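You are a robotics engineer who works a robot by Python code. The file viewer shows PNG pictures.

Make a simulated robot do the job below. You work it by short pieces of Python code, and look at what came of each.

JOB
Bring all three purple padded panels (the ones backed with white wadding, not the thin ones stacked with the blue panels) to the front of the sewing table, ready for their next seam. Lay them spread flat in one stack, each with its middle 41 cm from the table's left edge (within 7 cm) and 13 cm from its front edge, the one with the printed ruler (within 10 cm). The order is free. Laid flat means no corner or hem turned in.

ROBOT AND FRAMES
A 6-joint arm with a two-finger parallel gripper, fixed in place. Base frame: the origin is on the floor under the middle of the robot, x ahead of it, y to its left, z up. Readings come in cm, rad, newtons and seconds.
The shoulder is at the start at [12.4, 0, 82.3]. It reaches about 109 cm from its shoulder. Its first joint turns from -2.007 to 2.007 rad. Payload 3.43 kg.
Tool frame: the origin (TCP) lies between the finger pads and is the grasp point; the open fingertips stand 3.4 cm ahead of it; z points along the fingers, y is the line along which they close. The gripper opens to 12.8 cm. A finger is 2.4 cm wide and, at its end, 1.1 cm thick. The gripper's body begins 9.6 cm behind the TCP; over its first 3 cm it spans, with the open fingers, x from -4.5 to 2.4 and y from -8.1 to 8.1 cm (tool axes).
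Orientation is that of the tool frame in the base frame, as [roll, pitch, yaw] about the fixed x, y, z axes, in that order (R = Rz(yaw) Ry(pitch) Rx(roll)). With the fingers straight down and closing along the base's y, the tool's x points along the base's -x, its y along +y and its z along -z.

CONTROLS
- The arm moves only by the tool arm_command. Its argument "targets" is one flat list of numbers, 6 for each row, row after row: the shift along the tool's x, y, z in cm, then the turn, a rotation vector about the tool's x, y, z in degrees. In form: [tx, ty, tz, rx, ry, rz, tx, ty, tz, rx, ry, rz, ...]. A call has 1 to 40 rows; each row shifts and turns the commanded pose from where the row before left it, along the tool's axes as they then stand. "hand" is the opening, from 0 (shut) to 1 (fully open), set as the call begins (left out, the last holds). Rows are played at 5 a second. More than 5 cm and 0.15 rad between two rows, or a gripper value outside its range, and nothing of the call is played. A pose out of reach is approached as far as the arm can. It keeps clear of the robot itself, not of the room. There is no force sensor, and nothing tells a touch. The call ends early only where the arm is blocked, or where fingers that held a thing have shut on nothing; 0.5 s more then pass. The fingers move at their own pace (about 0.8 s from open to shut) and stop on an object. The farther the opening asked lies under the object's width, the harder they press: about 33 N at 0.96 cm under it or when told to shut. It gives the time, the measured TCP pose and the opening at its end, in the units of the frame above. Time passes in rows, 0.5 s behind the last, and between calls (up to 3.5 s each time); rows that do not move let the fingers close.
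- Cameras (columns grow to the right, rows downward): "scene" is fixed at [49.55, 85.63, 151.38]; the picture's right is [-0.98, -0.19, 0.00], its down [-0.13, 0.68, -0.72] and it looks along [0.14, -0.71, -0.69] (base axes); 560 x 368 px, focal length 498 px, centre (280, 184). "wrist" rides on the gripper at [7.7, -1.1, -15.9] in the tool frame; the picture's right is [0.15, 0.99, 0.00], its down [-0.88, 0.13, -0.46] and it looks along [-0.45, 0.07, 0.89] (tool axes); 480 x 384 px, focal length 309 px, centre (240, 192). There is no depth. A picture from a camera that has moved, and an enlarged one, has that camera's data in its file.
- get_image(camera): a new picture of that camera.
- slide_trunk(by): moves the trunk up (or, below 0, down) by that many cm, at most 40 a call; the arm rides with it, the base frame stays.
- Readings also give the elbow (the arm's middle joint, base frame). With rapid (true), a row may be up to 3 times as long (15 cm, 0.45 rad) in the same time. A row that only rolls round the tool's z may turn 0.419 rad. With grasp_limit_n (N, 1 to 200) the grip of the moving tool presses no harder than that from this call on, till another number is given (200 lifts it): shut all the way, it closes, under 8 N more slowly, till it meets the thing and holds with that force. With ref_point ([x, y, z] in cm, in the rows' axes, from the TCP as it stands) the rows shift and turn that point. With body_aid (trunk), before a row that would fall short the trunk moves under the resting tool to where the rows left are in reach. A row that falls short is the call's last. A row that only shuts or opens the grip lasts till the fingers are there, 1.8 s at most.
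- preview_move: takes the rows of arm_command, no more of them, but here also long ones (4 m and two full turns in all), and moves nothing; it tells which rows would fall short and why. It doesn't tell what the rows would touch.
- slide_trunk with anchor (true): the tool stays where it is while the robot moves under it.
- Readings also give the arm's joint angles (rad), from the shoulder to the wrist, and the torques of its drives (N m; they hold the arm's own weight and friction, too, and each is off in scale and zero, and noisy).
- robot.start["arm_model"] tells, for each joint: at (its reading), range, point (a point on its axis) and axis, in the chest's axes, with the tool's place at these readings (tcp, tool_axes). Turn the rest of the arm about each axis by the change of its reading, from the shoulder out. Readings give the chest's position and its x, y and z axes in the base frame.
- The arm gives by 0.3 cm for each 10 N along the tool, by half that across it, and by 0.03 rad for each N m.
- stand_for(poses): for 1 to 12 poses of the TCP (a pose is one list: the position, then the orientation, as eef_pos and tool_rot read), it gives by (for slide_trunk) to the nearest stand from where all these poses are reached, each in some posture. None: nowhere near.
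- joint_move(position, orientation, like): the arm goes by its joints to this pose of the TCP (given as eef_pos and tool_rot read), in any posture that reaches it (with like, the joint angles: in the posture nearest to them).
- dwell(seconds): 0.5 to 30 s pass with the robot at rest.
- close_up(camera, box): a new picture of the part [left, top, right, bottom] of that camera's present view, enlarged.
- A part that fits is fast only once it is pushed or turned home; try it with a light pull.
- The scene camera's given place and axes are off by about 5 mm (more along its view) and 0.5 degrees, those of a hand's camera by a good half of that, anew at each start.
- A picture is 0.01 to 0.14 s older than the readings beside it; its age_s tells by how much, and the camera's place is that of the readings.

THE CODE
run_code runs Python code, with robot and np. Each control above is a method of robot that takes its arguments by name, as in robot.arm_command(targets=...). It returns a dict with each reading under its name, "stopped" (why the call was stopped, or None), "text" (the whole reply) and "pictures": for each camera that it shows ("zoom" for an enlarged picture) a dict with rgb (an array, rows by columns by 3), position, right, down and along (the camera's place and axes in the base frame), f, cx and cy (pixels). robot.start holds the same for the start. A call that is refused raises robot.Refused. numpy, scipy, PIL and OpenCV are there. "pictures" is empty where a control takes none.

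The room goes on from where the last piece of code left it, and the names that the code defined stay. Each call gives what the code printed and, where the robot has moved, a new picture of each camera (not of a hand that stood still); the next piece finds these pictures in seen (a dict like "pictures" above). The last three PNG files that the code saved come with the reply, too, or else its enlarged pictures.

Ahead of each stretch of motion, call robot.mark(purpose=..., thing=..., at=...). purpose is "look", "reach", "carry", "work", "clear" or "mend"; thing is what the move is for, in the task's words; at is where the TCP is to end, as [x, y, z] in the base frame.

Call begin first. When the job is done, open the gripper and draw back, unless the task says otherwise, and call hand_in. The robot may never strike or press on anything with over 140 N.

Request:
begin()

```text
The code runs in /workdir/runs/start0.
t: 0.0
eef_pos: [35.92, 54.62, 102.4]
tool_rot: [-3.141, 0.002, 3.141]
opening: 12.81
joint angles: [-1.164, 0.342, 0.0, 1.162, 0.0, 1.637, 1.164]
joint torques: [-0.91, -13.66, 0.32, -14.28, -0.22, -0.08, 0.23]
elbow: [19.34, 16.51, 120.52]
trunk travel left (down, up): [-33.8, 45.2]
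chest position: [12.5, 0.04, 82.38]
chest axes: [[1.0, 0.0, 0.0], [0.0, 1.0, -0.0001], [0.0, 0.0001, 1.0]]
at 0 s; pictures: scene, wrist
```

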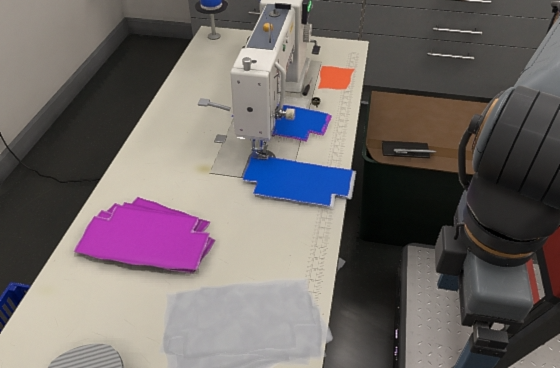

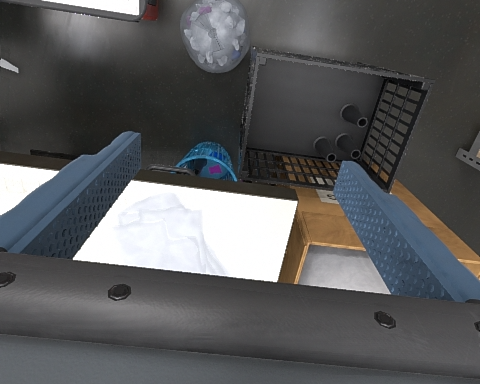

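```python
import numpy as np
from PIL import Image
print({k:v for k,v in robot.start.items() if k not in('pictures',)})
for k,p in robot.start['pictures'].items():
    print(k,{a:b for a,b in p.items() if a!='rgb'})
p=robot.start['pictures']['scene']
Image.fromarray(p['rgb']).resize((1680,1104),Image.LANCZOS).save('s.png')
r=robot.close_up(camera='scene',box=[60,180,230,290]); z1=r['pictures']['zoom']; Image.fromarray(z1['rgb']).save('z1.png')
print(z1['rgb'].shape)
r=robot.close_up(camera='scene',box=[150,240,350,368]); z2=r['pictures']['zoom']; Image.fromarray(z2['rgb']).save('z2.png')
```

```text
{'stopped': None, 'text': 't: 0.0\neef_pos: [35.92, 54.62, 102.4]\ntool_rot: [-3.141, 0.002, 3.141]\nopening: 12.81\njoint angles: [-1.164, 0.342, 0.0, 1.162, 0.0, 1.637, 1.164]\njoint torques: [-0.91, -13.66, 0.32, -14.28, -0.22, -0.08, 0.23]\nelbow: [19.34, 16.51, 120.52]\ntrunk travel left (down, up): [-33.8, 45.2]\nchest position: [12.5, 0.04, 82.38]\nchest axes: [[1.0, 0.0, 0.0], [0.0, 1.0, -0.0001], [0.0, 0.0001, 1.0]]', 't': 0.0, 'eef_pos': [35.92, 54.62, 102.4], 'tool_rot': [-3.141, 0.002, 3.141], 'opening': 12.81, 'joint angles': [-1.164, 0.342, 0.0, 1.162, 0.0, 1.637, 1.164], 'joint torques': [-0.91, -13.66, 0.32, -14.28, -0.22, -0.08, 0.23], 'elbow': [19.34, 16.51, 120.52], 'trunk travel left (down, up)': [-33.8, 45.2], 'chest position': [12.5, 0.04, 82.38], 'chest axes': [[1.0, 0.0, 0.0], [0.0, 1.0, -0.0001], [0.0, 0.0001, 1.0]], 'arm_model': {'at': [-1.16396, 0.34174, 0.0, 1.16274, 0.0, 1.63712, 1.16413], 'range': [[-1.95477, 1.95477], [-0.31416, 2.70526], [0.0, 0.0], [0.03491, 2.56563], [-2.86234, 2.86234], [-2.00713, 2.00713], [-3.00197, 3.00197]], 'point': [[0.0, -0.01, -9.99], [0.0, -0.01, 0.01], [1.67, 3.87, 11.88], [7.09, 16.46, 38.21], [12.29, 28.53, 43.2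], [23.57, 54.7, 45.09], [23.57, 54.7, 38.09]], 'axis': [[0.0, 0.0001, -1.0], [-0.9184, 0.3956, 0.0], [0.0, 0.0, 0.0], [-0.9184, 0.3956, 0.0], [0.3948, 0.9164, 0.0664], [-0.9184, 0.3956, 0.0], [0.0001, 0.0001, -1.0]], 'slides': [False, False, False, False, False, False, False], 'tcp': [23.57, 54.7, 19.99], 'tool_axes': [[-1.0, 0.0, -0.0001], [0.0, 1.0, 0.0001], [0.0001, 0.0001, -1.0]]}}
scene {'position': array([ 49.55,  85.63, 151.38]), 'right': array([-0.9817, -0.1904,  0.    ]), 'down': array([-0.1322,  0.6815, -0.7197]), 'along': array([ 0.1371, -0.7066, -0.6942]), 'f': 497.9, 'cx': 280.0, 'cy': 184.0, 'age_s': 0.113}
wrist {'position': array([ 28.19,  53.72, 118.15]), 'right': array([-1.462e-01,  9.892e-01,  9.000e-04]), 'down': array([0.8802, 0.1297, 0.4565]), 'along': array([ 0.4514,  0.0675, -0.8897]), 'f': 309.2, 'cx': 240.0, 'cy': 192.0, 'age_s': 0.132}
(368, 560, 3)
at 0 s; pictures: s.png, z1.png, z2.png
```

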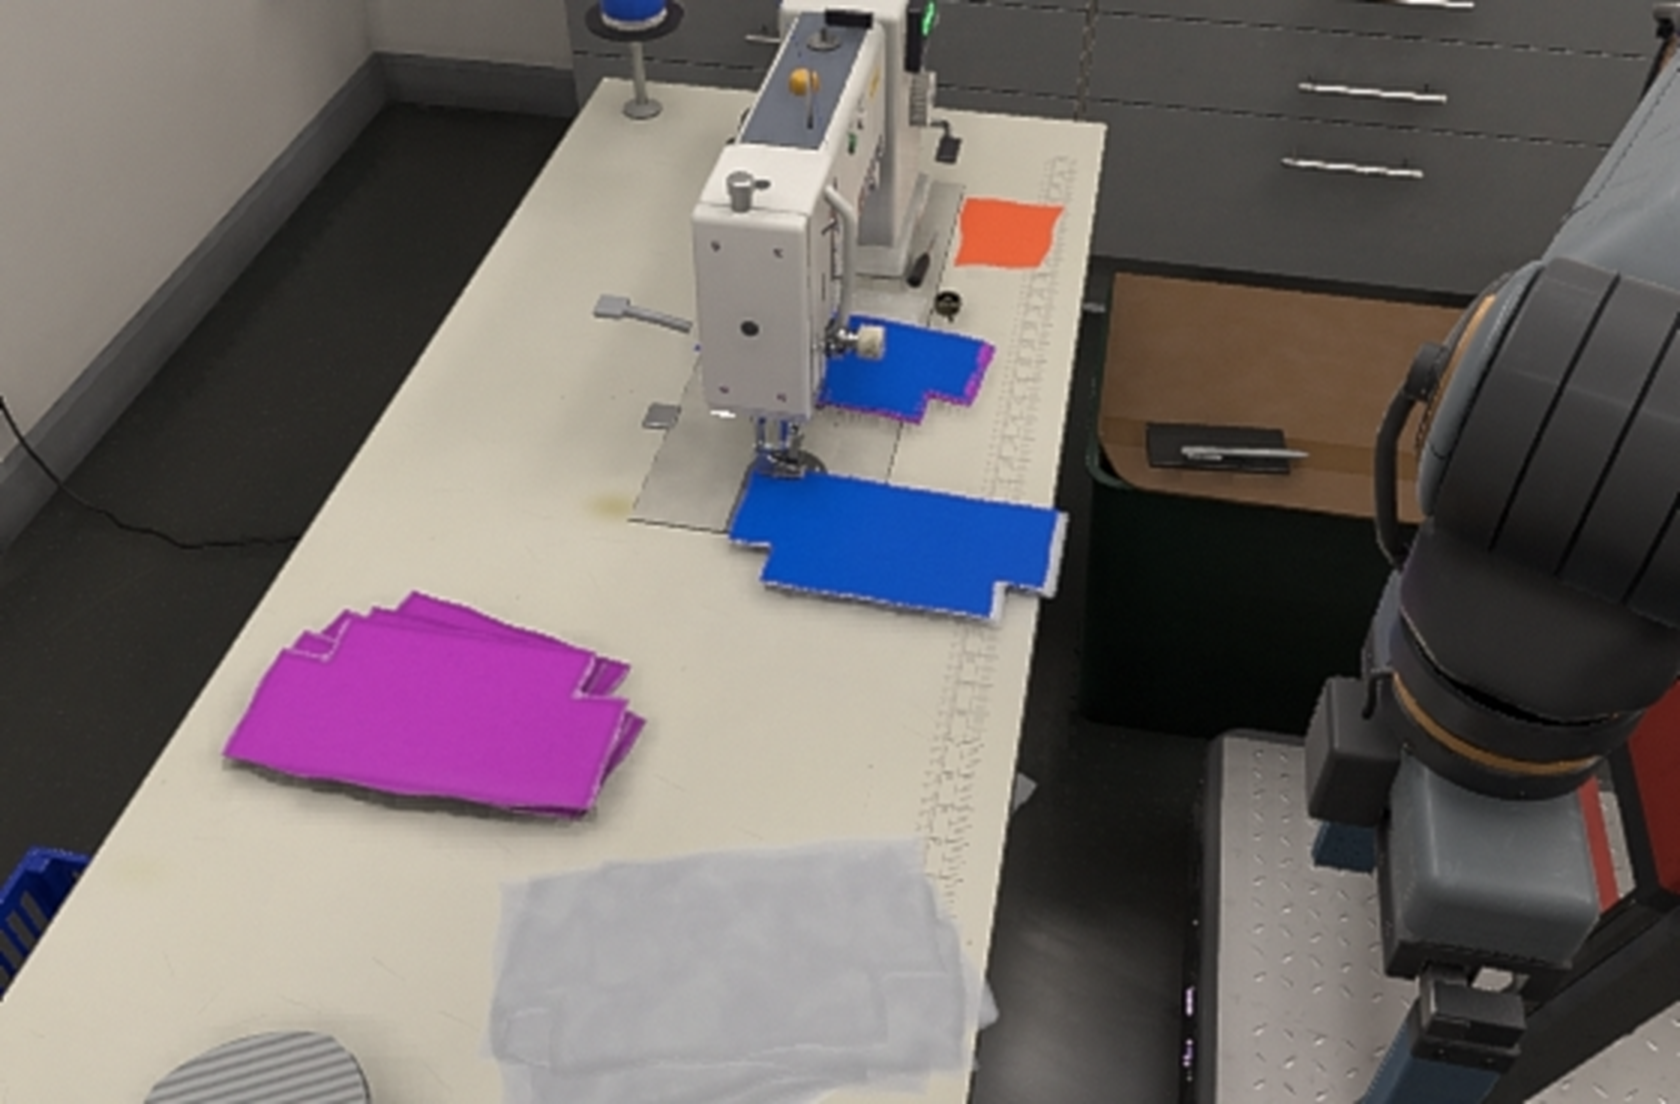

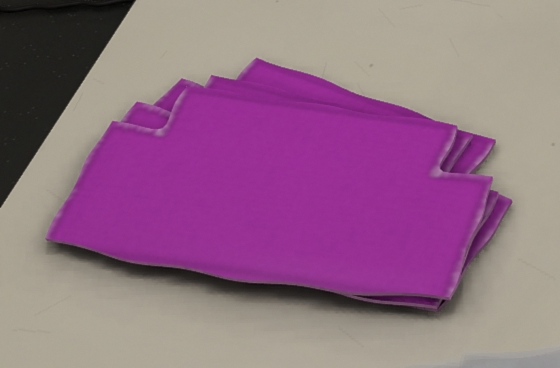

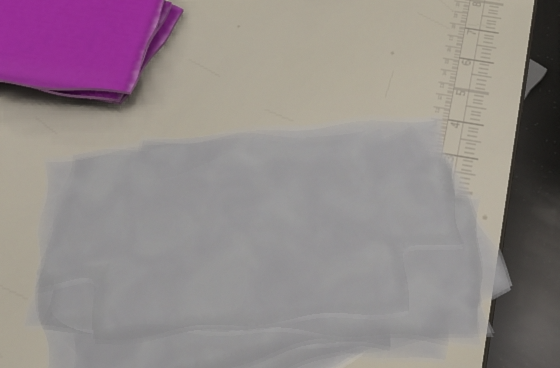

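```python
def up(p,name,s=3):
    im=Image.fromarray(p['rgb']); im.resize((im.width*s,im.height*s),Image.LANCZOS).save(name)
def cu(cam,box,name,s=2):
    z=robot.close_up(camera=cam,box=box)['pictures']['zoom']; up(z,name,s); return z
S0=robot.start['pictures']['scene'];W0=robot.start['pictures']['wrist']
up(W0,'w.png')
zw=cu('wrist',[100,140,320,316],'zw.png')
zs=cu('scene',[230,150,380,300],'zs.png')
for z in (zw,zs): print({a:b for a,b in z.items() if a!='rgb'},z['rgb'].shape)
```

```text
{'position': array([ 28.19,  53.72, 118.15]), 'right': array([-1.462e-01,  9.892e-01,  9.000e-04]), 'down': array([0.8802, 0.1297, 0.4565]), 'along': array([ 0.4514,  0.0675, -0.8897]), 'f': 674.6, 'cx': 305.5, 'cy': 113.5, 'age_s': 0.132} (384, 480, 3)
{'position': array([ 49.55,  85.63, 151.38]), 'right': array([-0.9817, -0.1904,  0.    ]), 'down': array([-0.1322,  0.6815, -0.7197]), 'along': array([ 0.1371, -0.7066, -0.6942]), 'f': 1221.5, 'cx': 218.7, 'cy': 83.4, 'age_s': 0.113} (368, 560, 3)
at 0 s; pictures: w.png, zw.png, zs.png
```

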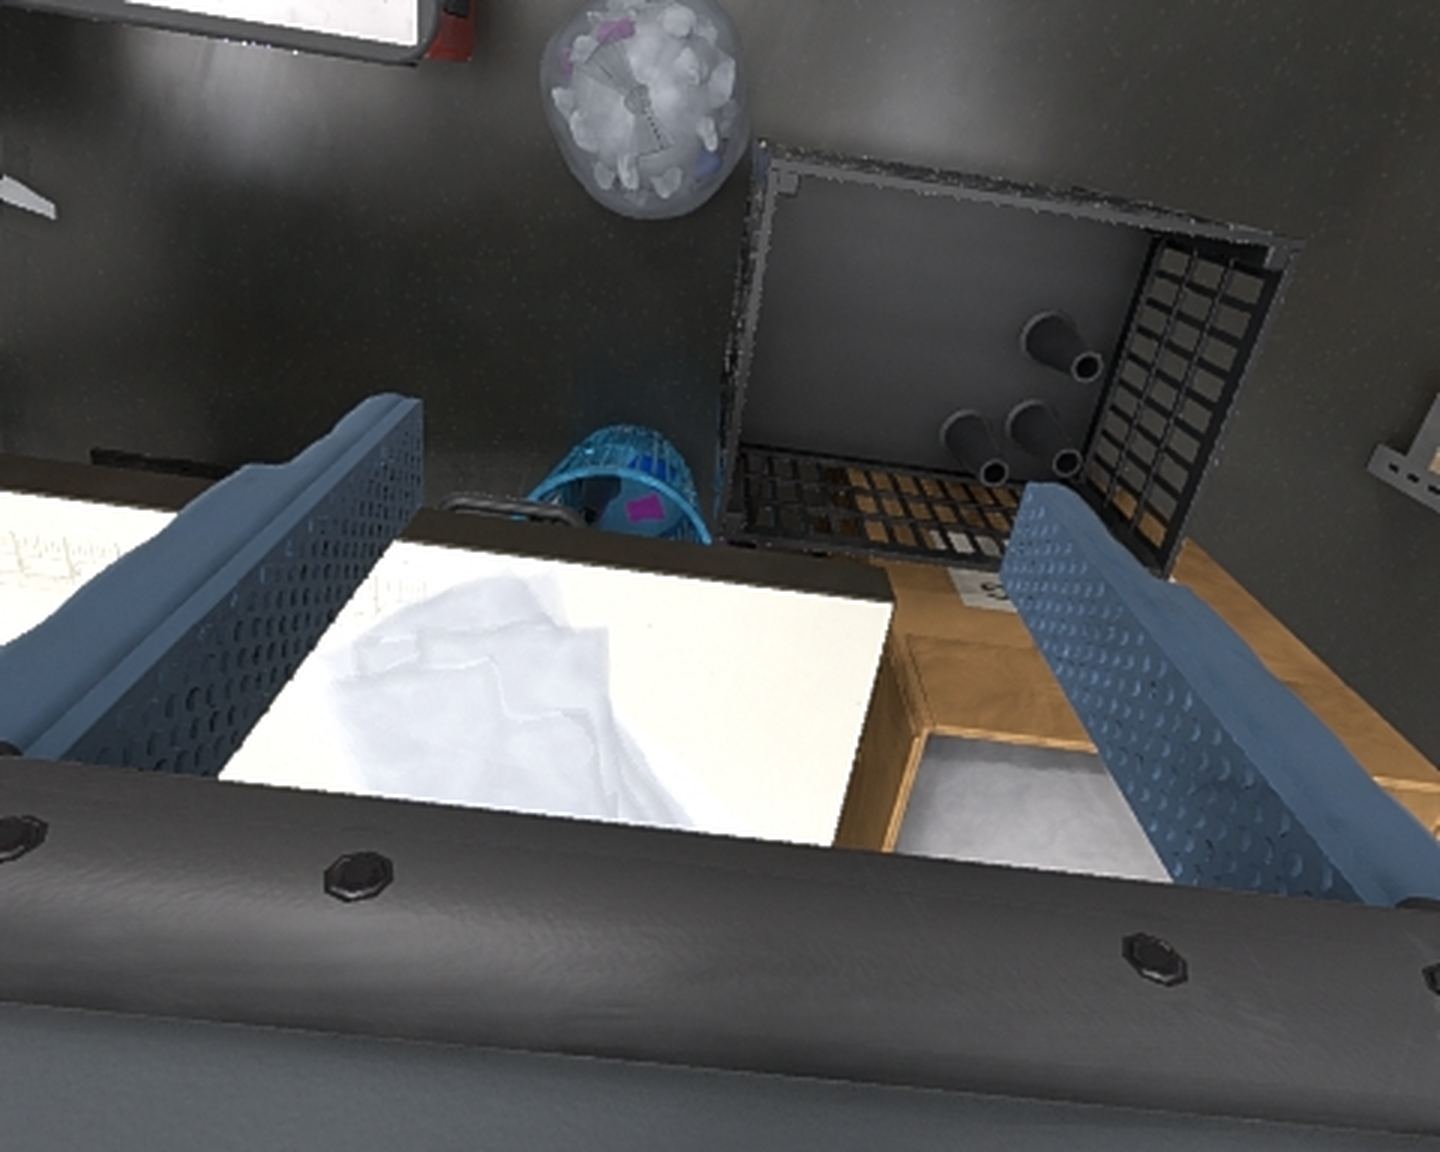

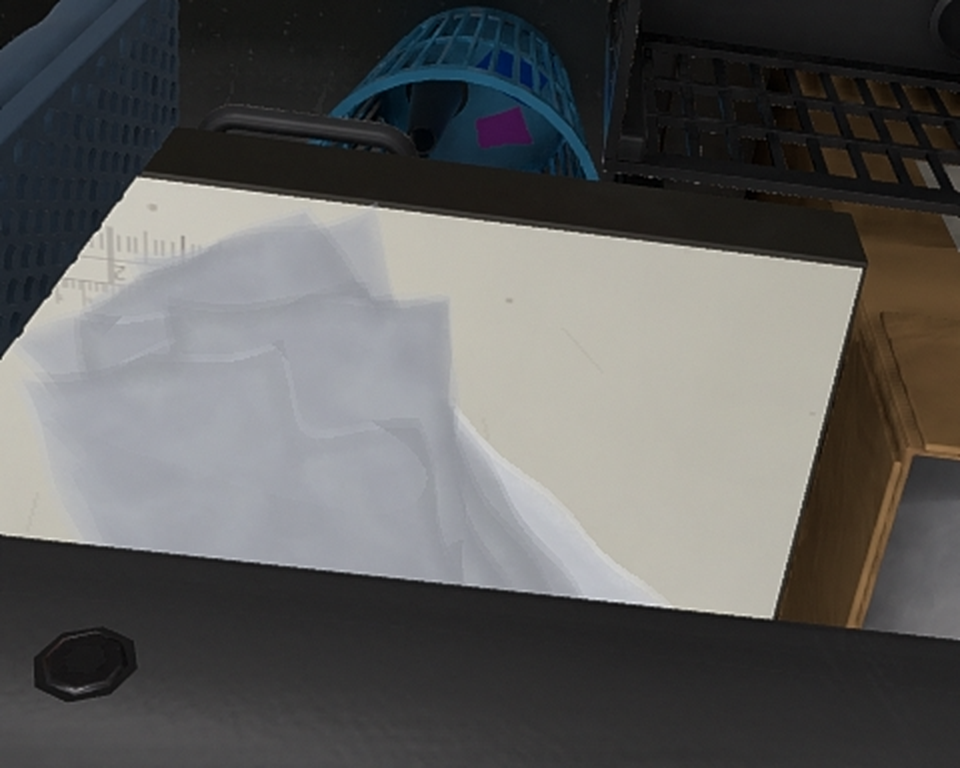

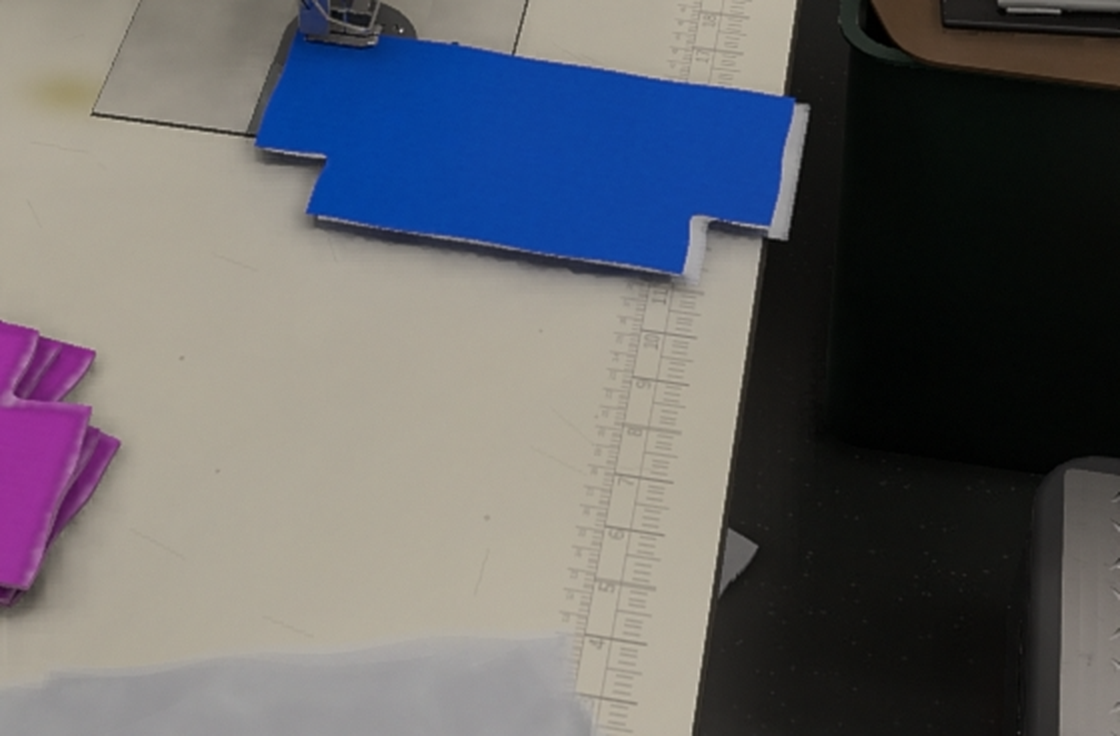

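```python
import cv2
def ray(p,u,v):
    d=p['right']*(u-p['cx'])/p['f']+p['down']*(v-p['cy'])/p['f']+p['along']; return d/np.linalg.norm(d)
def onz(p,u,v,z):
    d=ray(p,u,v); return p['position']+d*(z-p['position'][2])/d[2]
def proj(p,X):
    d=np.asarray(X,float)-p['position']; w=d@p['along']
    return np.stack([p['cx']+p['f']*(d@p['right'])/w,p['cy']+p['f']*(d@p['down'])/w],-1)
def tri(*obs):
    A=np.zeros((3,3));b=np.zeros(3)
    for p,u,v in obs:
        d=ray(p,u,v);M=np.eye(3)-np.outer(d,d);A+=M;b+=M@p['position']
    X=np.linalg.solve(A,b)
    return X,[np.linalg.norm(np.cross(ray(p,u,v),X-p['position'])) for p,u,v in obs]
np.set_printoptions(precision=2,suppress=True)
print(tri((zw,76,103.5),(z2,485,217)))
print(tri((zw,142,172),(z2,462,247)))
print(tri((zw,152,106),(z2,511,289)))
for z in (72,74,75,76,78):
    a=onz(zs,630/2,641/2,z);b=onz(zs,680/2,334/2,z)
    print(z,a,b,np.linalg.norm(a-b)/6, onz(zw,862/2,267/2,z), onz(zw,142/2,177/2,z),onz(zw,776/2,617/2,z),onz(zs,693/2,730/2,z),onz(zs,760/2,245/2,z), onz(S0,1105/3,125/3,z), onz(S0,603/3,80/3,z))
```

```text
(array([50.67, 40.89, 77.77]), [np.float64(0.7051295340591623), np.float64(0.705129534059172)])
(array([51.52, 46.62, 83.75]), [np.float64(0.7003552736540117), np.float64(0.7003552736540077)])
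(array([48.65, 46.54, 80.39]), [np.float64(0.5721022503098794), np.float64(0.5721022503098927)])
72 [52.79 29.53 72.  ] [52.81 13.15 72.  ] 2.730751909351495 [51.91 67.17 72.  ] [52.09 39.41 72.  ] [70.1  67.48 72.  ] [49.91 33.08 72.  ] [49.91  7.06 72.  ] [ 49.67 -66.35  72.  ] [106.46 -66.02  72.  ]
74 [52.71 30.94 74.  ] [52.73 14.97 74.  ] 2.661949896014344 [50.88 66.59 74.  ] [51.05 40.03 74.  ] [68.28 66.89 74.  ] [49.9 34.4 74. ] [49.9   9.04 74.  ] [ 49.67 -62.52  74.  ] [105.02 -62.2   74.  ]
75 [52.67 31.65 75.  ] [52.69 15.89 75.  ] 2.6275488893457672 [50.37 66.3  75.  ] [50.53 40.34 75.  ] [67.37 66.59 75.  ] [49.9  35.07 75.  ] [49.89 10.03 75.  ] [ 49.66 -60.61  75.  ] [104.31 -60.29  75.  ]
76 [52.63 32.36 76.  ] [52.65 16.8  76.  ] 2.593147882677193 [49.86 66.01 76.  ] [50.01 40.65 76.  ] [66.46 66.29 76.  ] [49.89 35.73 76.  ] [49.89 11.02 76.  ] [ 49.66 -58.69  76.  ] [103.59 -58.38  76.  ]
78 [52.55 33.77 78.  ] [52.57 18.63 78.  ] 2.5243458693400433 [48.83 65.42 78.  ] [48.98 41.27 78.  ] [64.65 65.69 78.  ] [49.88 37.05 78.  ] [49.88 13.   78.  ] [ 49.66 -54.86  78.  ] [102.16 -54.56  78.  ]
at 0 s; pictures: none, as the robot has not moved
```

```python
def topview(p,z,xr=(42,108),yr=(-10,70),s=14,name=None,grid=5):
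    xs=np.arange(xr[1],xr[0],-1/s);ys=np.arange(yr[1],yr[0],-1/s)
    Y,X=np.meshgrid(ys,xs)
    uv=proj(p,np.stack([X,Y,np.full_like(X,z)],-1)).astype(np.float32)
    im=cv2.remap(p['rgb'],uv[...,0]-.5,uv[...,1]-.5,cv2.INTER_CUBIC)
    o=im.copy()
    for x in range(int(np.ceil(xr[0]/grid))*grid,int(xr[1])+1,grid):
        r=int((xr[1]-x)*s);cv2.line(o,(0,r),(o.shape[1],r),(0,255,0),1)
    for y in range(int(np.ceil(yr[0]/grid))*grid,int(yr[1])+1,grid):
        c=int((yr[1]-y)*s);cv2.line(o,(c,0),(c,o.shape[0]),(0,255,0),1)
    im=cv2.addWeighted(im,.75,o,.25,0)
    for x in range(int(np.ceil(xr[0]/grid))*grid,int(xr[1])+1,grid):
        cv2.putText(im,str(x),(2,int((xr[1]-x)*s)-2),0,.45,(255,60,0),1)
    for y in range(int(np.ceil(yr[0]/grid))*grid,int(yr[1])+1,grid):
        cv2.putText(im,str(y),(int((yr[1]-y)*s)+2,14),0,.45,(255,60,0),1)
    if name: Image.fromarray(im).save(name)
    return im
zz=robot.close_up(camera='scene',box=[50,150,382,368])['pictures']['zoom']
topview(zz,77,name='top.png')
za=cu('scene',[66,190,159,275],'za.png')
zb=cu('scene',[135,205,228,280],'zb.png')
```

```text
at 0 s; pictures: top.png, za.png, zb.png
```

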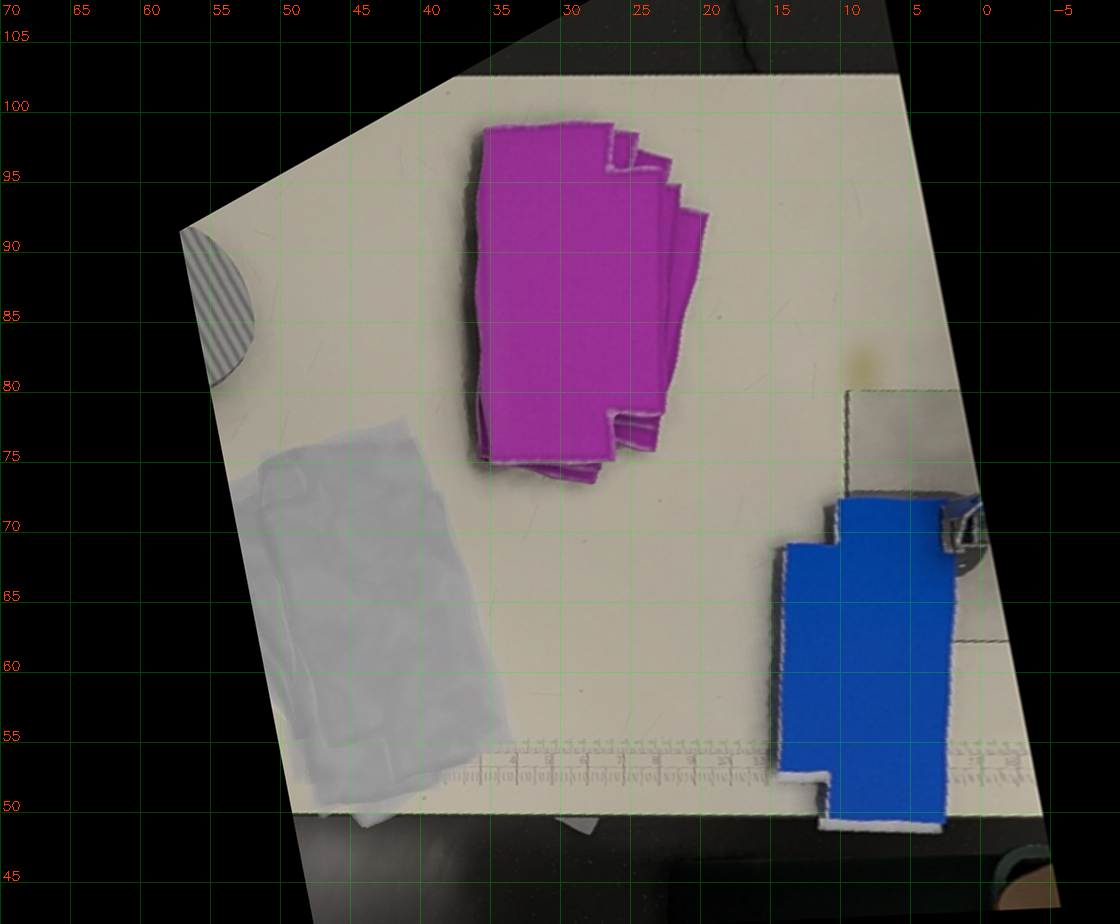

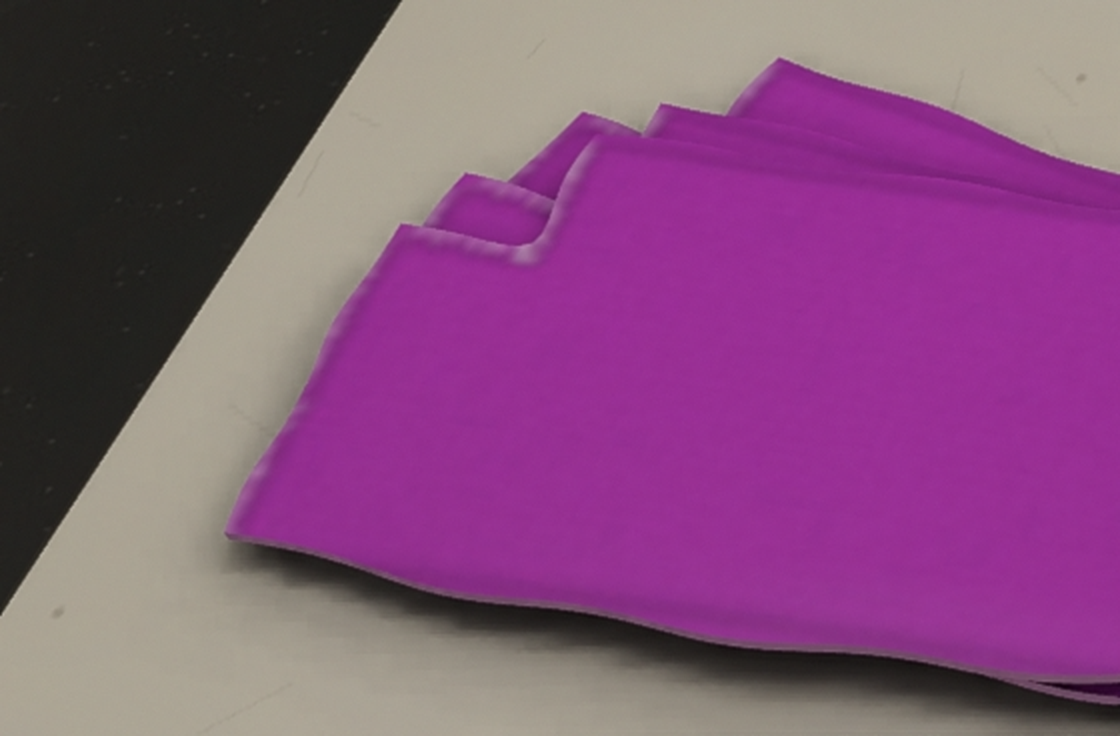

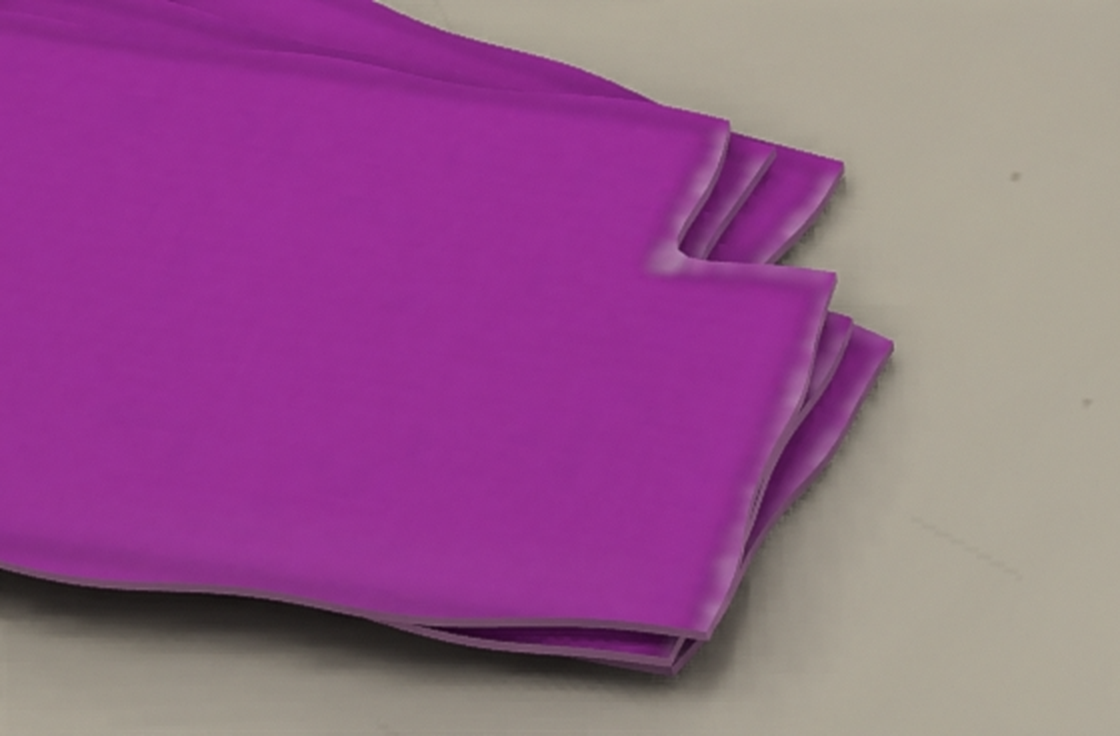

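```python
from scipy.spatial.transform import Rotation as Rot, Slerp
last=robot.start
def Rof(r): return Rot.from_euler('xyz',r['tool_rot'])
RD=Rot.from_matrix(np.diag([-1.,1,-1]))
def rows_for(p0,R0,wps,step=3.5,ang=0.12,ease=True):
    rows=[];p=np.array(p0,float);R=R0
    for q,Q in wps:
        q=np.array(q,float);Q=R if Q is None else Q
        k=1.5 if ease else 1
        n=int(max(1,np.ceil(k*np.linalg.norm(q-p)/step),np.ceil(k*(R.inv()*Q).magnitude()/ang)))
        sl=Slerp([0,1],Rot.concatenate([R,Q]));pa=p.copy()
        for i in range(1,n+1):
            t=i/n
            if ease:t=t*t*(3-2*t)
            pn=pa+(q-pa)*t;Rn=sl(t)
            rows+=list(R.inv().apply(pn-p))+list(np.degrees((R.inv()*Rn).as_rotvec()));p,R=pn,Rn
    return [float(x) for x in rows]
def show(r):
    print({k:r[k] for k in('t','eef_pos','tool_rot','opening','joint torques','chest position','stopped')})
def go(wps,step=3.5,ease=True,frm=None,**kw):
    global last
    p0,R0=(last['eef_pos'],Rof(last)) if frm is None else frm
    last=robot.arm_command(targets=rows_for(p0,R0,wps,step,ease=ease),**kw);show(last);return last
rows=rows_for(last['eef_pos'],Rof(last),[((71,35,94),RD)],4.8)
print(robot.preview_move(targets=rows)['text'])
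print(robot.stand_for(poses=[[78,32,81,np.pi,0,np.pi],[55,27,81,np.pi,0,np.pi]])['text'])
robot.mark(purpose='reach',thing='purple padded panels',at=[77.5,32.5,82])
r1=go([((71,35,94),RD)],step=4.8,hand=0.35)
W1=r1['pictures']['wrist'];up(W1,'w.png')
```

```text
every row is in reach
by: 0.0
{'t': 3.1, 'eef_pos': [70.99, 34.97, 93.74], 'tool_rot': [3.14, -0.004, -3.141], 'opening': 4.49, 'joint torques': [-0.5, -17.77, 0.61, -14.39, -0.41, -0.06, 0.23], 'chest position': [12.51, 0.04, 82.38], 'stopped': None}
Traceback (most recent call last):
  File "code5", line 30, in <module>
    W1=r1['pictures']['wrist'];up(W1,'w.png')
       ~~~~~~~~~~~~~~^^^^^^^^^
KeyError: 'wrist'
at 3 s; pictures: scene, wrist
```

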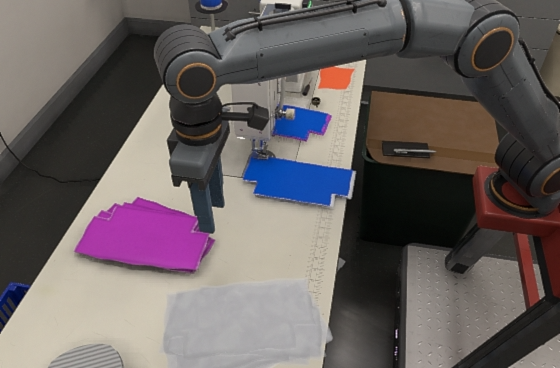

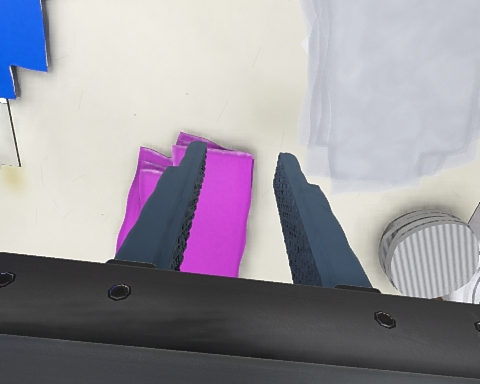

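```python
W1=seen['wrist'];S1=seen['scene']
w1a=cu('wrist',[125,100,275,220],'w1a.png')
w1b=cu('wrist',[0,0,300,240],'w1b.png')
s1a=cu('scene',[160,180,253,241],'s1a.png')
```

```text
at 3 s; pictures: w1a.png, w1b.png, s1a.png
```

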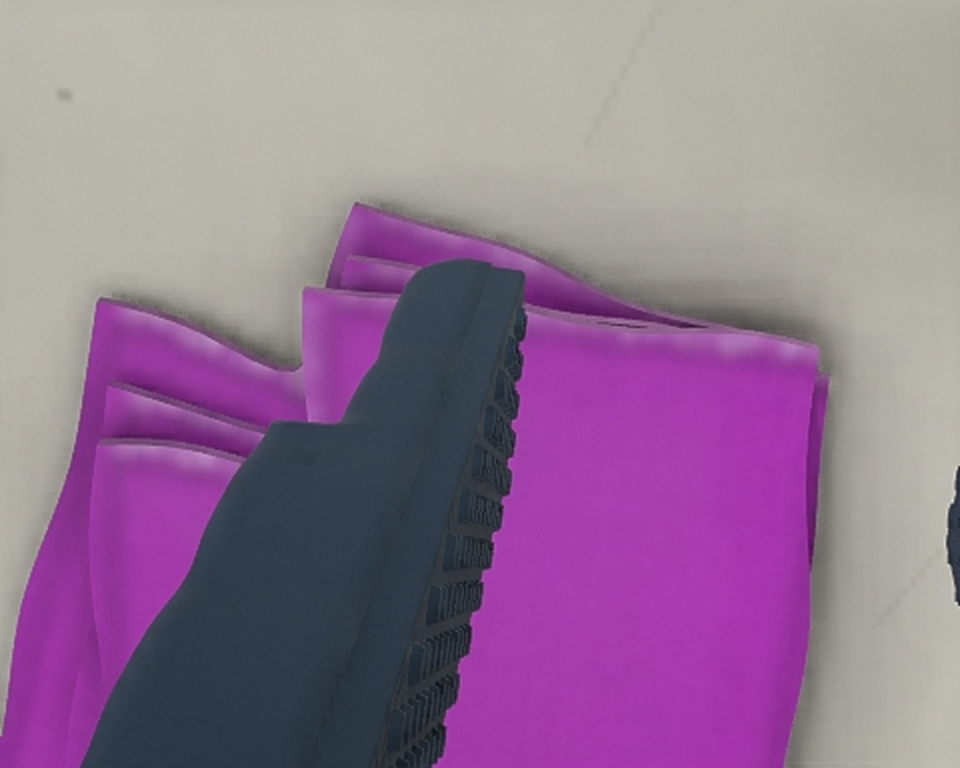

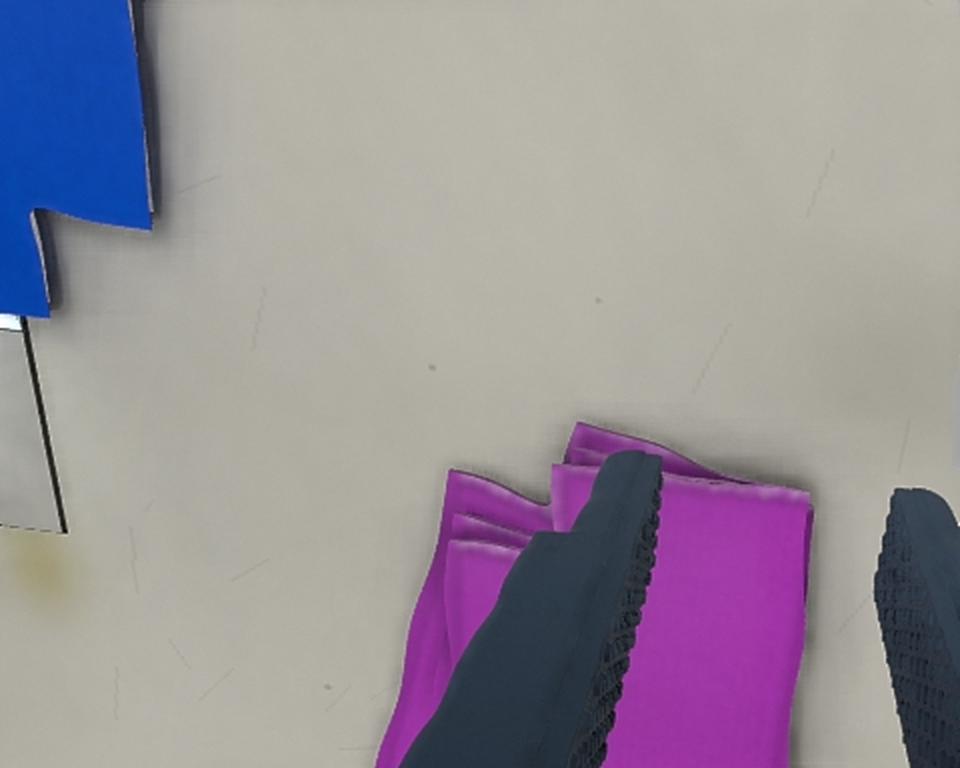

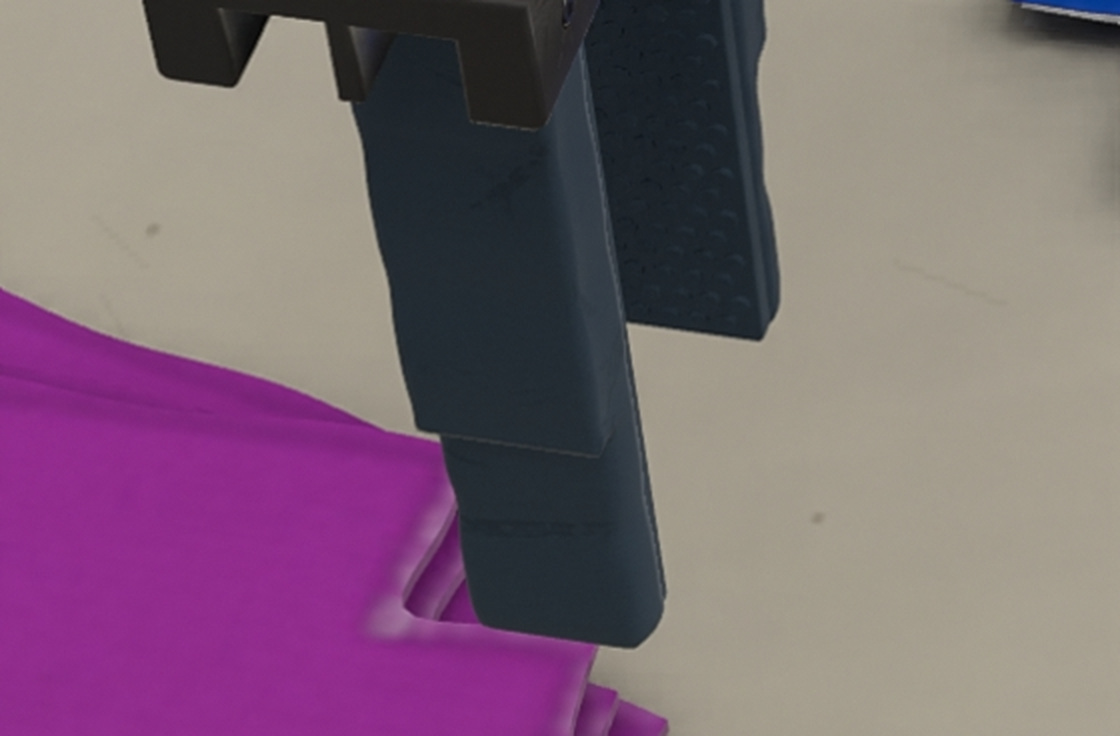

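```python
def T(*o):
    X,e=tri(*[(p,u/2,v/2) for p,u,v in o]);return X,np.array(e)
print('dotA',T((w1a,64,95),(zb,1015,177)))
print('dotB',T((w1b,598,300),(zb,1087,403)))
print('dotC',T((w1b,328,687),(s1a,152,230)))
print('plate',T((w1b,66,532),(zs,92,114)))
for n,a,b in [('bot tabR',(357,203),(892,344)),('mid tabR',(346,257),(851,317)),('top tabR',(304,289),(835,273)),
 ('bot sideR',(99,298),(843,163)),('mid sideR',(109,384),(775,150)),('top sideR',(98,442),(729,122)),('top L',(819,347),(710,634)),('mid L',(829,377),(672,664))]:
    print(n,T((w1a,*a),(zb,*b)))
print('finger inner tip corner',T((w1a,524,272),(s1a,762,340)), 'expected', np.array(last['eef_pos'])+Rof(last).apply([1.2,-2.245,3.4]))
print(proj(w1a,np.array(last['eef_pos'])+Rof(last).apply([1.2,-2.245,3.4]))*2,proj(s1a,np.array(last['eef_pos'])+Rof(last).apply([1.2,-2.245,3.4]))*2)
print(proj(w1b,np.array(last['eef_pos'])+Rof(last).apply([[1.2,-2.245,3.4],[1.2,2.245,3.4]]))*2)
```

```text
dotA (array([71.53, 25.04, 79.56]), array([0.02, 0.02]))
dotB (array([68.91, 29.77, 78.95]), array([0.05, 0.05]))
dotC (array([83.86, 21.13, 79.49]), array([0.31, 0.31]))
plate (array([77.96, 14.4 , 81.55]), array([0.27, 0.27]))
bot tabR (array([72.66, 29.5 , 79.46]), array([0.06, 0.06]))
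mid tabR (array([73.39, 29.46, 80.02]), array([0.09, 0.09]))
top tabR (array([73.8 , 28.95, 80.61]), array([0.09, 0.09]))
bot sideR (array([74.69, 25.64, 79.89]), array([0.11, 0.11]))
mid sideR (array([75.95, 25.9 , 80.28]), array([0.11, 0.11]))
top sideR (array([76.79, 25.87, 80.83]), array([0.16, 0.16]))
top L (array([73.79, 36.95, 79.94]), array([0.07, 0.07]))
mid L (array([74.5 , 37.26, 79.29]), array([0.06, 0.06]))
finger inner tip corner (array([69.07, 32.97, 92.45]), array([0.08, 0.08])) expected [69.78 32.73 90.34]
[511.49 279.2 ] [734.21 426.91]
[[655.74 459.6 ]
 [873.95 490.28]]
at 3 s; pictures: none, as the robot has not moved
```

```python
from scipy.optimize import least_squares
def iswrist(p): return np.linalg.norm(p['position']-S0['position'])>1
def corr(p,c):
    B=np.stack([p['right'],p['down'],p['along']],1)
    k=c[6:12] if iswrist(p) else c[:6]
    B2=B@Rot.from_rotvec(np.radians(k[3:])).as_matrix()
    q=dict(p);q['position']=p['position']+B@k[:3];q['right'],q['down'],q['along']=B2.T;return q
tablepts=[[(w1a,64,95),(zb,1015,177)],[(w1b,598,300),(zb,1087,403)],[(w1b,328,687),(s1a,152,230)],[(w1b,66,532),(zs,92,114)],[(zw,152,207),(z2,970,434)]]
P1=np.array(last['eef_pos']);R1=Rof(last)
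known=[(s1a,762,340,P1+R1.apply([1.2,-2.245,3.4]),.15),(w1a,524,272,P1+R1.apply([1.2,-2.245,3.4]),.15),(w1b,895,490,P1+R1.apply([1.2,2.245,3.4]),.15)]
def res(v):
    c=v[:12];z=v[12];r=list(c/np.array([.5,.5,.9,.5,.5,.5,.3,.3,.4,.3,.3,.3]))
    for o in tablepts:
        X=np.array([onz(corr(p,c),u/2,w/2,z) for p,u,w in o]);r+=list(((X-X.mean(0))[:,:2]/.05).ravel())
    for p,u,w,X,s in known:
        q=corr(p,c);r+=list(np.cross(ray(q,u/2,w/2),X-q['position'])/s)
    a=onz(corr(zs,c),630/2,641/2,z);b=onz(corr(zs,c),680/2,334/2,z);r.append((np.linalg.norm(a-b)-6*2.54)/.3)
    e=[onz(corr(p,c),u/2,w/2,z) for p,u,w in[(zw,862,267),(zw,142,177),(zs,693,730),(zs,760,245),(S0,1105/1.5,125/1.5)]]
    e=np.array(e);f=np.polyfit(e[:,1],e[:,0],1);r+=list((e[:,0]-np.polyval(f,e[:,1]))/.1)
    return np.array(r)
def fit():
    global C,ZT
    s=least_squares(res,np.r_[np.zeros(12),77]);C=s.x[:12];ZT=s.x[12]
    print(s.x,np.sqrt(np.diag(np.linalg.inv(s.jac.T@s.jac))),s.cost)
fit()
def TC(*o): return T(*[(corr(p,C),u,v) for p,u,v in o])
corners=[('bot tabR',(357,203),(892,344)),('mid tabR',(346,257),(851,317)),('top tabR',(304,289),(835,273)),
 ('bot sideR',(99,298),(843,163)),('mid sideR',(109,384),(775,150)),('top sideR',(98,442),(729,122)),('top L',(819,347),(710,634)),('mid L',(829,377),(672,664))]
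for n,a,b in corners: print(n,TC((w1a,*a),(zb,*b)))
print('table corner',onz(corr(zw,C),431,133.5,ZT),onz(corr(zw,C),388,308.5,ZT))
topview(corr(zz,C),ZT+1,name='top.png');topview(corr(W1,C),ZT+1,name='top2.png');
```

```text
[ 0.06  0.36 -0.52 -0.55 -0.24  0.11 -0.16  0.01  0.32  0.04 -0.33  0.33
 75.89] [0.34 0.36 0.33 0.24 0.22 0.19 0.13 0.14 0.25 0.25 0.22 0.19 0.24] 4.446108799552941
bot tabR (array([73.66, 28.77, 76.3 ]), array([0.03, 0.03]))
mid tabR (array([74.44, 28.72, 76.9 ]), array([0.04, 0.04]))
top tabR (array([74.89, 28.14, 77.46]), array([0.03, 0.03]))
bot sideR (array([75.98, 24.4 , 76.29]), array([0.03, 0.03]))
mid sideR (array([77.31, 24.71, 76.79]), array([0.01, 0.01]))
top sideR (array([78.19, 24.69, 77.4 ]), array([0.02, 0.02]))
top L (array([74.68, 36.86, 77.45]), array([0., 0.]))
mid L (array([75.41, 37.18, 76.78]), array([0.02, 0.02]))
table corner [50.01 65.54 75.89] [66.53 65.69 75.89]
at 3 s; pictures: top.png, top2.png
```

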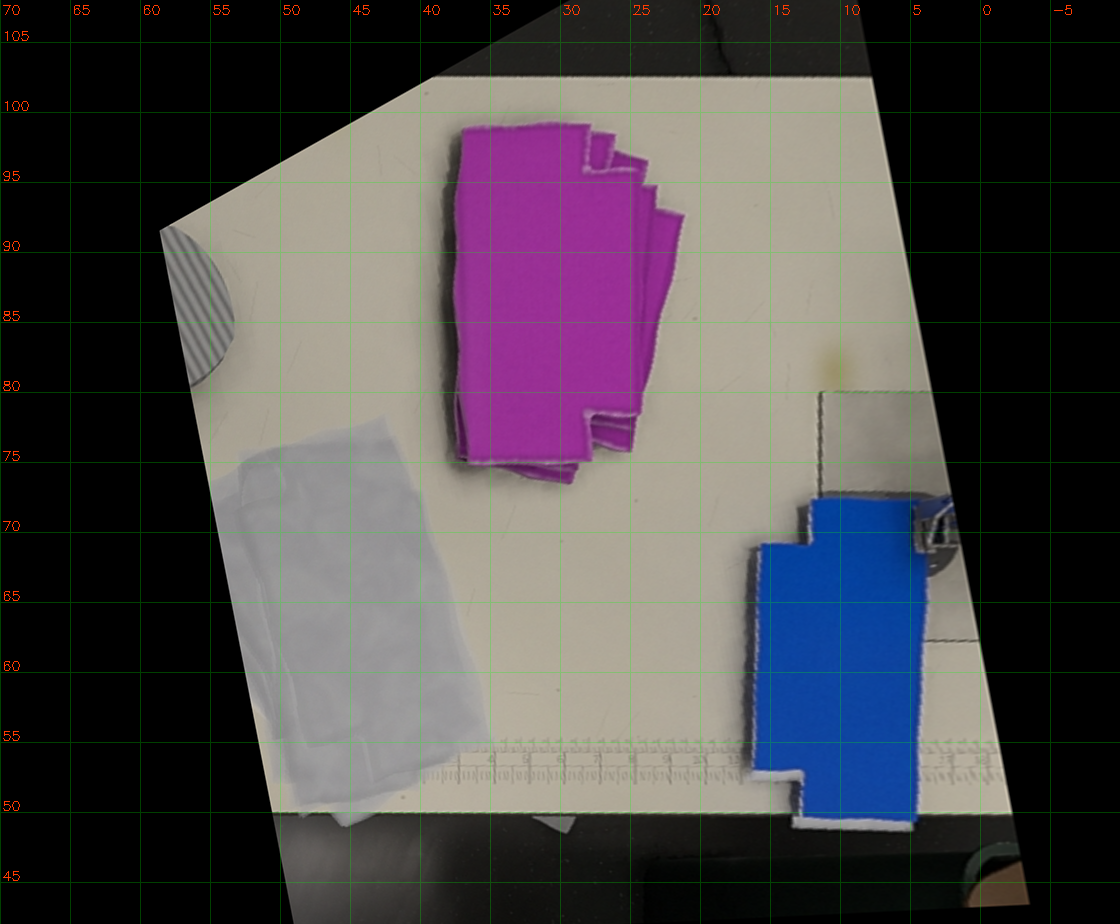

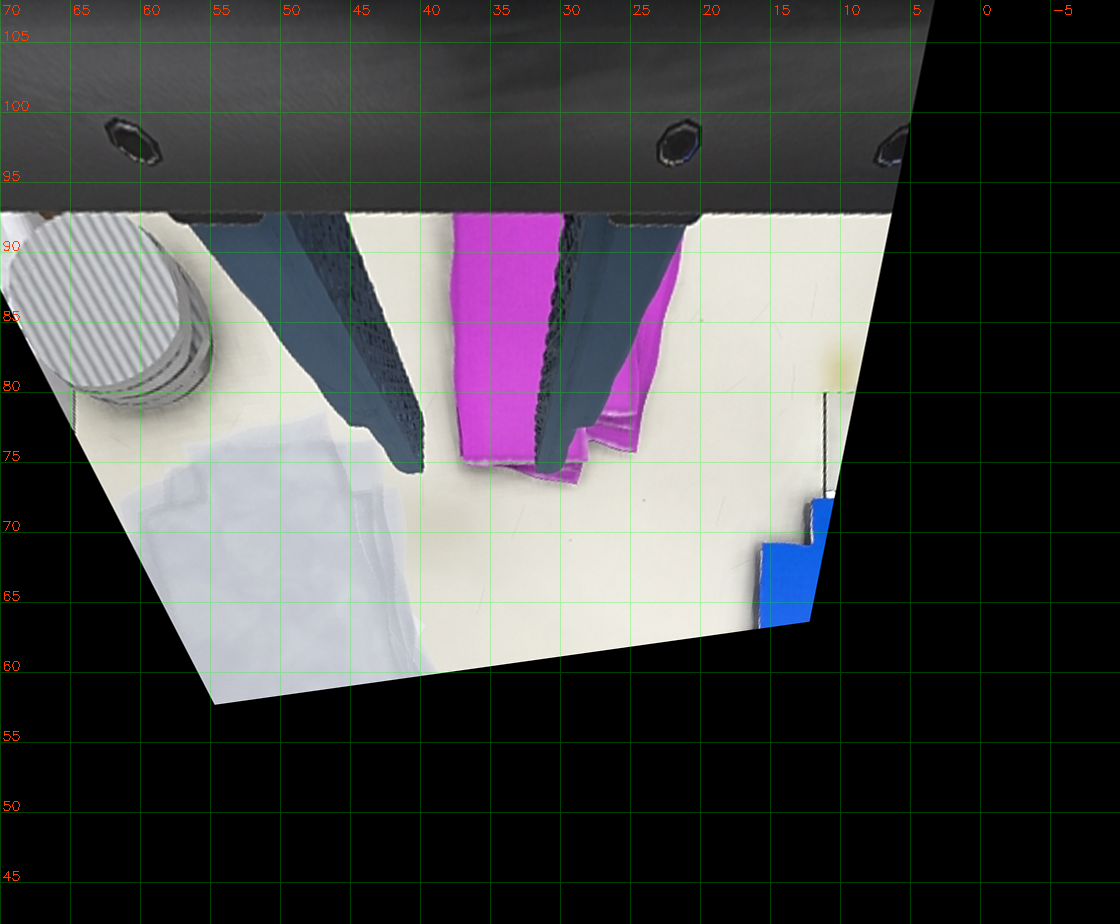

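```python
robot.mark(purpose='reach',thing='purple padded panels',at=[78,32.6,80.6])
r2=go([((78,32.6,82.3),RD)],step=4)
W2=robot.get_image(camera='wrist')['pictures']['wrist'];up(W2,'w.png',2)
w2a=cu('wrist',[60,0,360,240],'w2a.png')
s2a=cu('scene',[135,215,228,280],'s2a.png')
```

```text
{'t': 4.7, 'eef_pos': [77.91, 32.47, 82.12], 'tool_rot': [3.139, -0.001, 3.141], 'opening': 4.49, 'joint torques': [-0.3, -19.3, 0.64, -14.63, -0.38, -0.03, 0.27], 'chest position': [12.5, 0.04, 82.38], 'stopped': None}
at 5 s; pictures: scene, wrist, w.png, w2a.png, s2a.png
```

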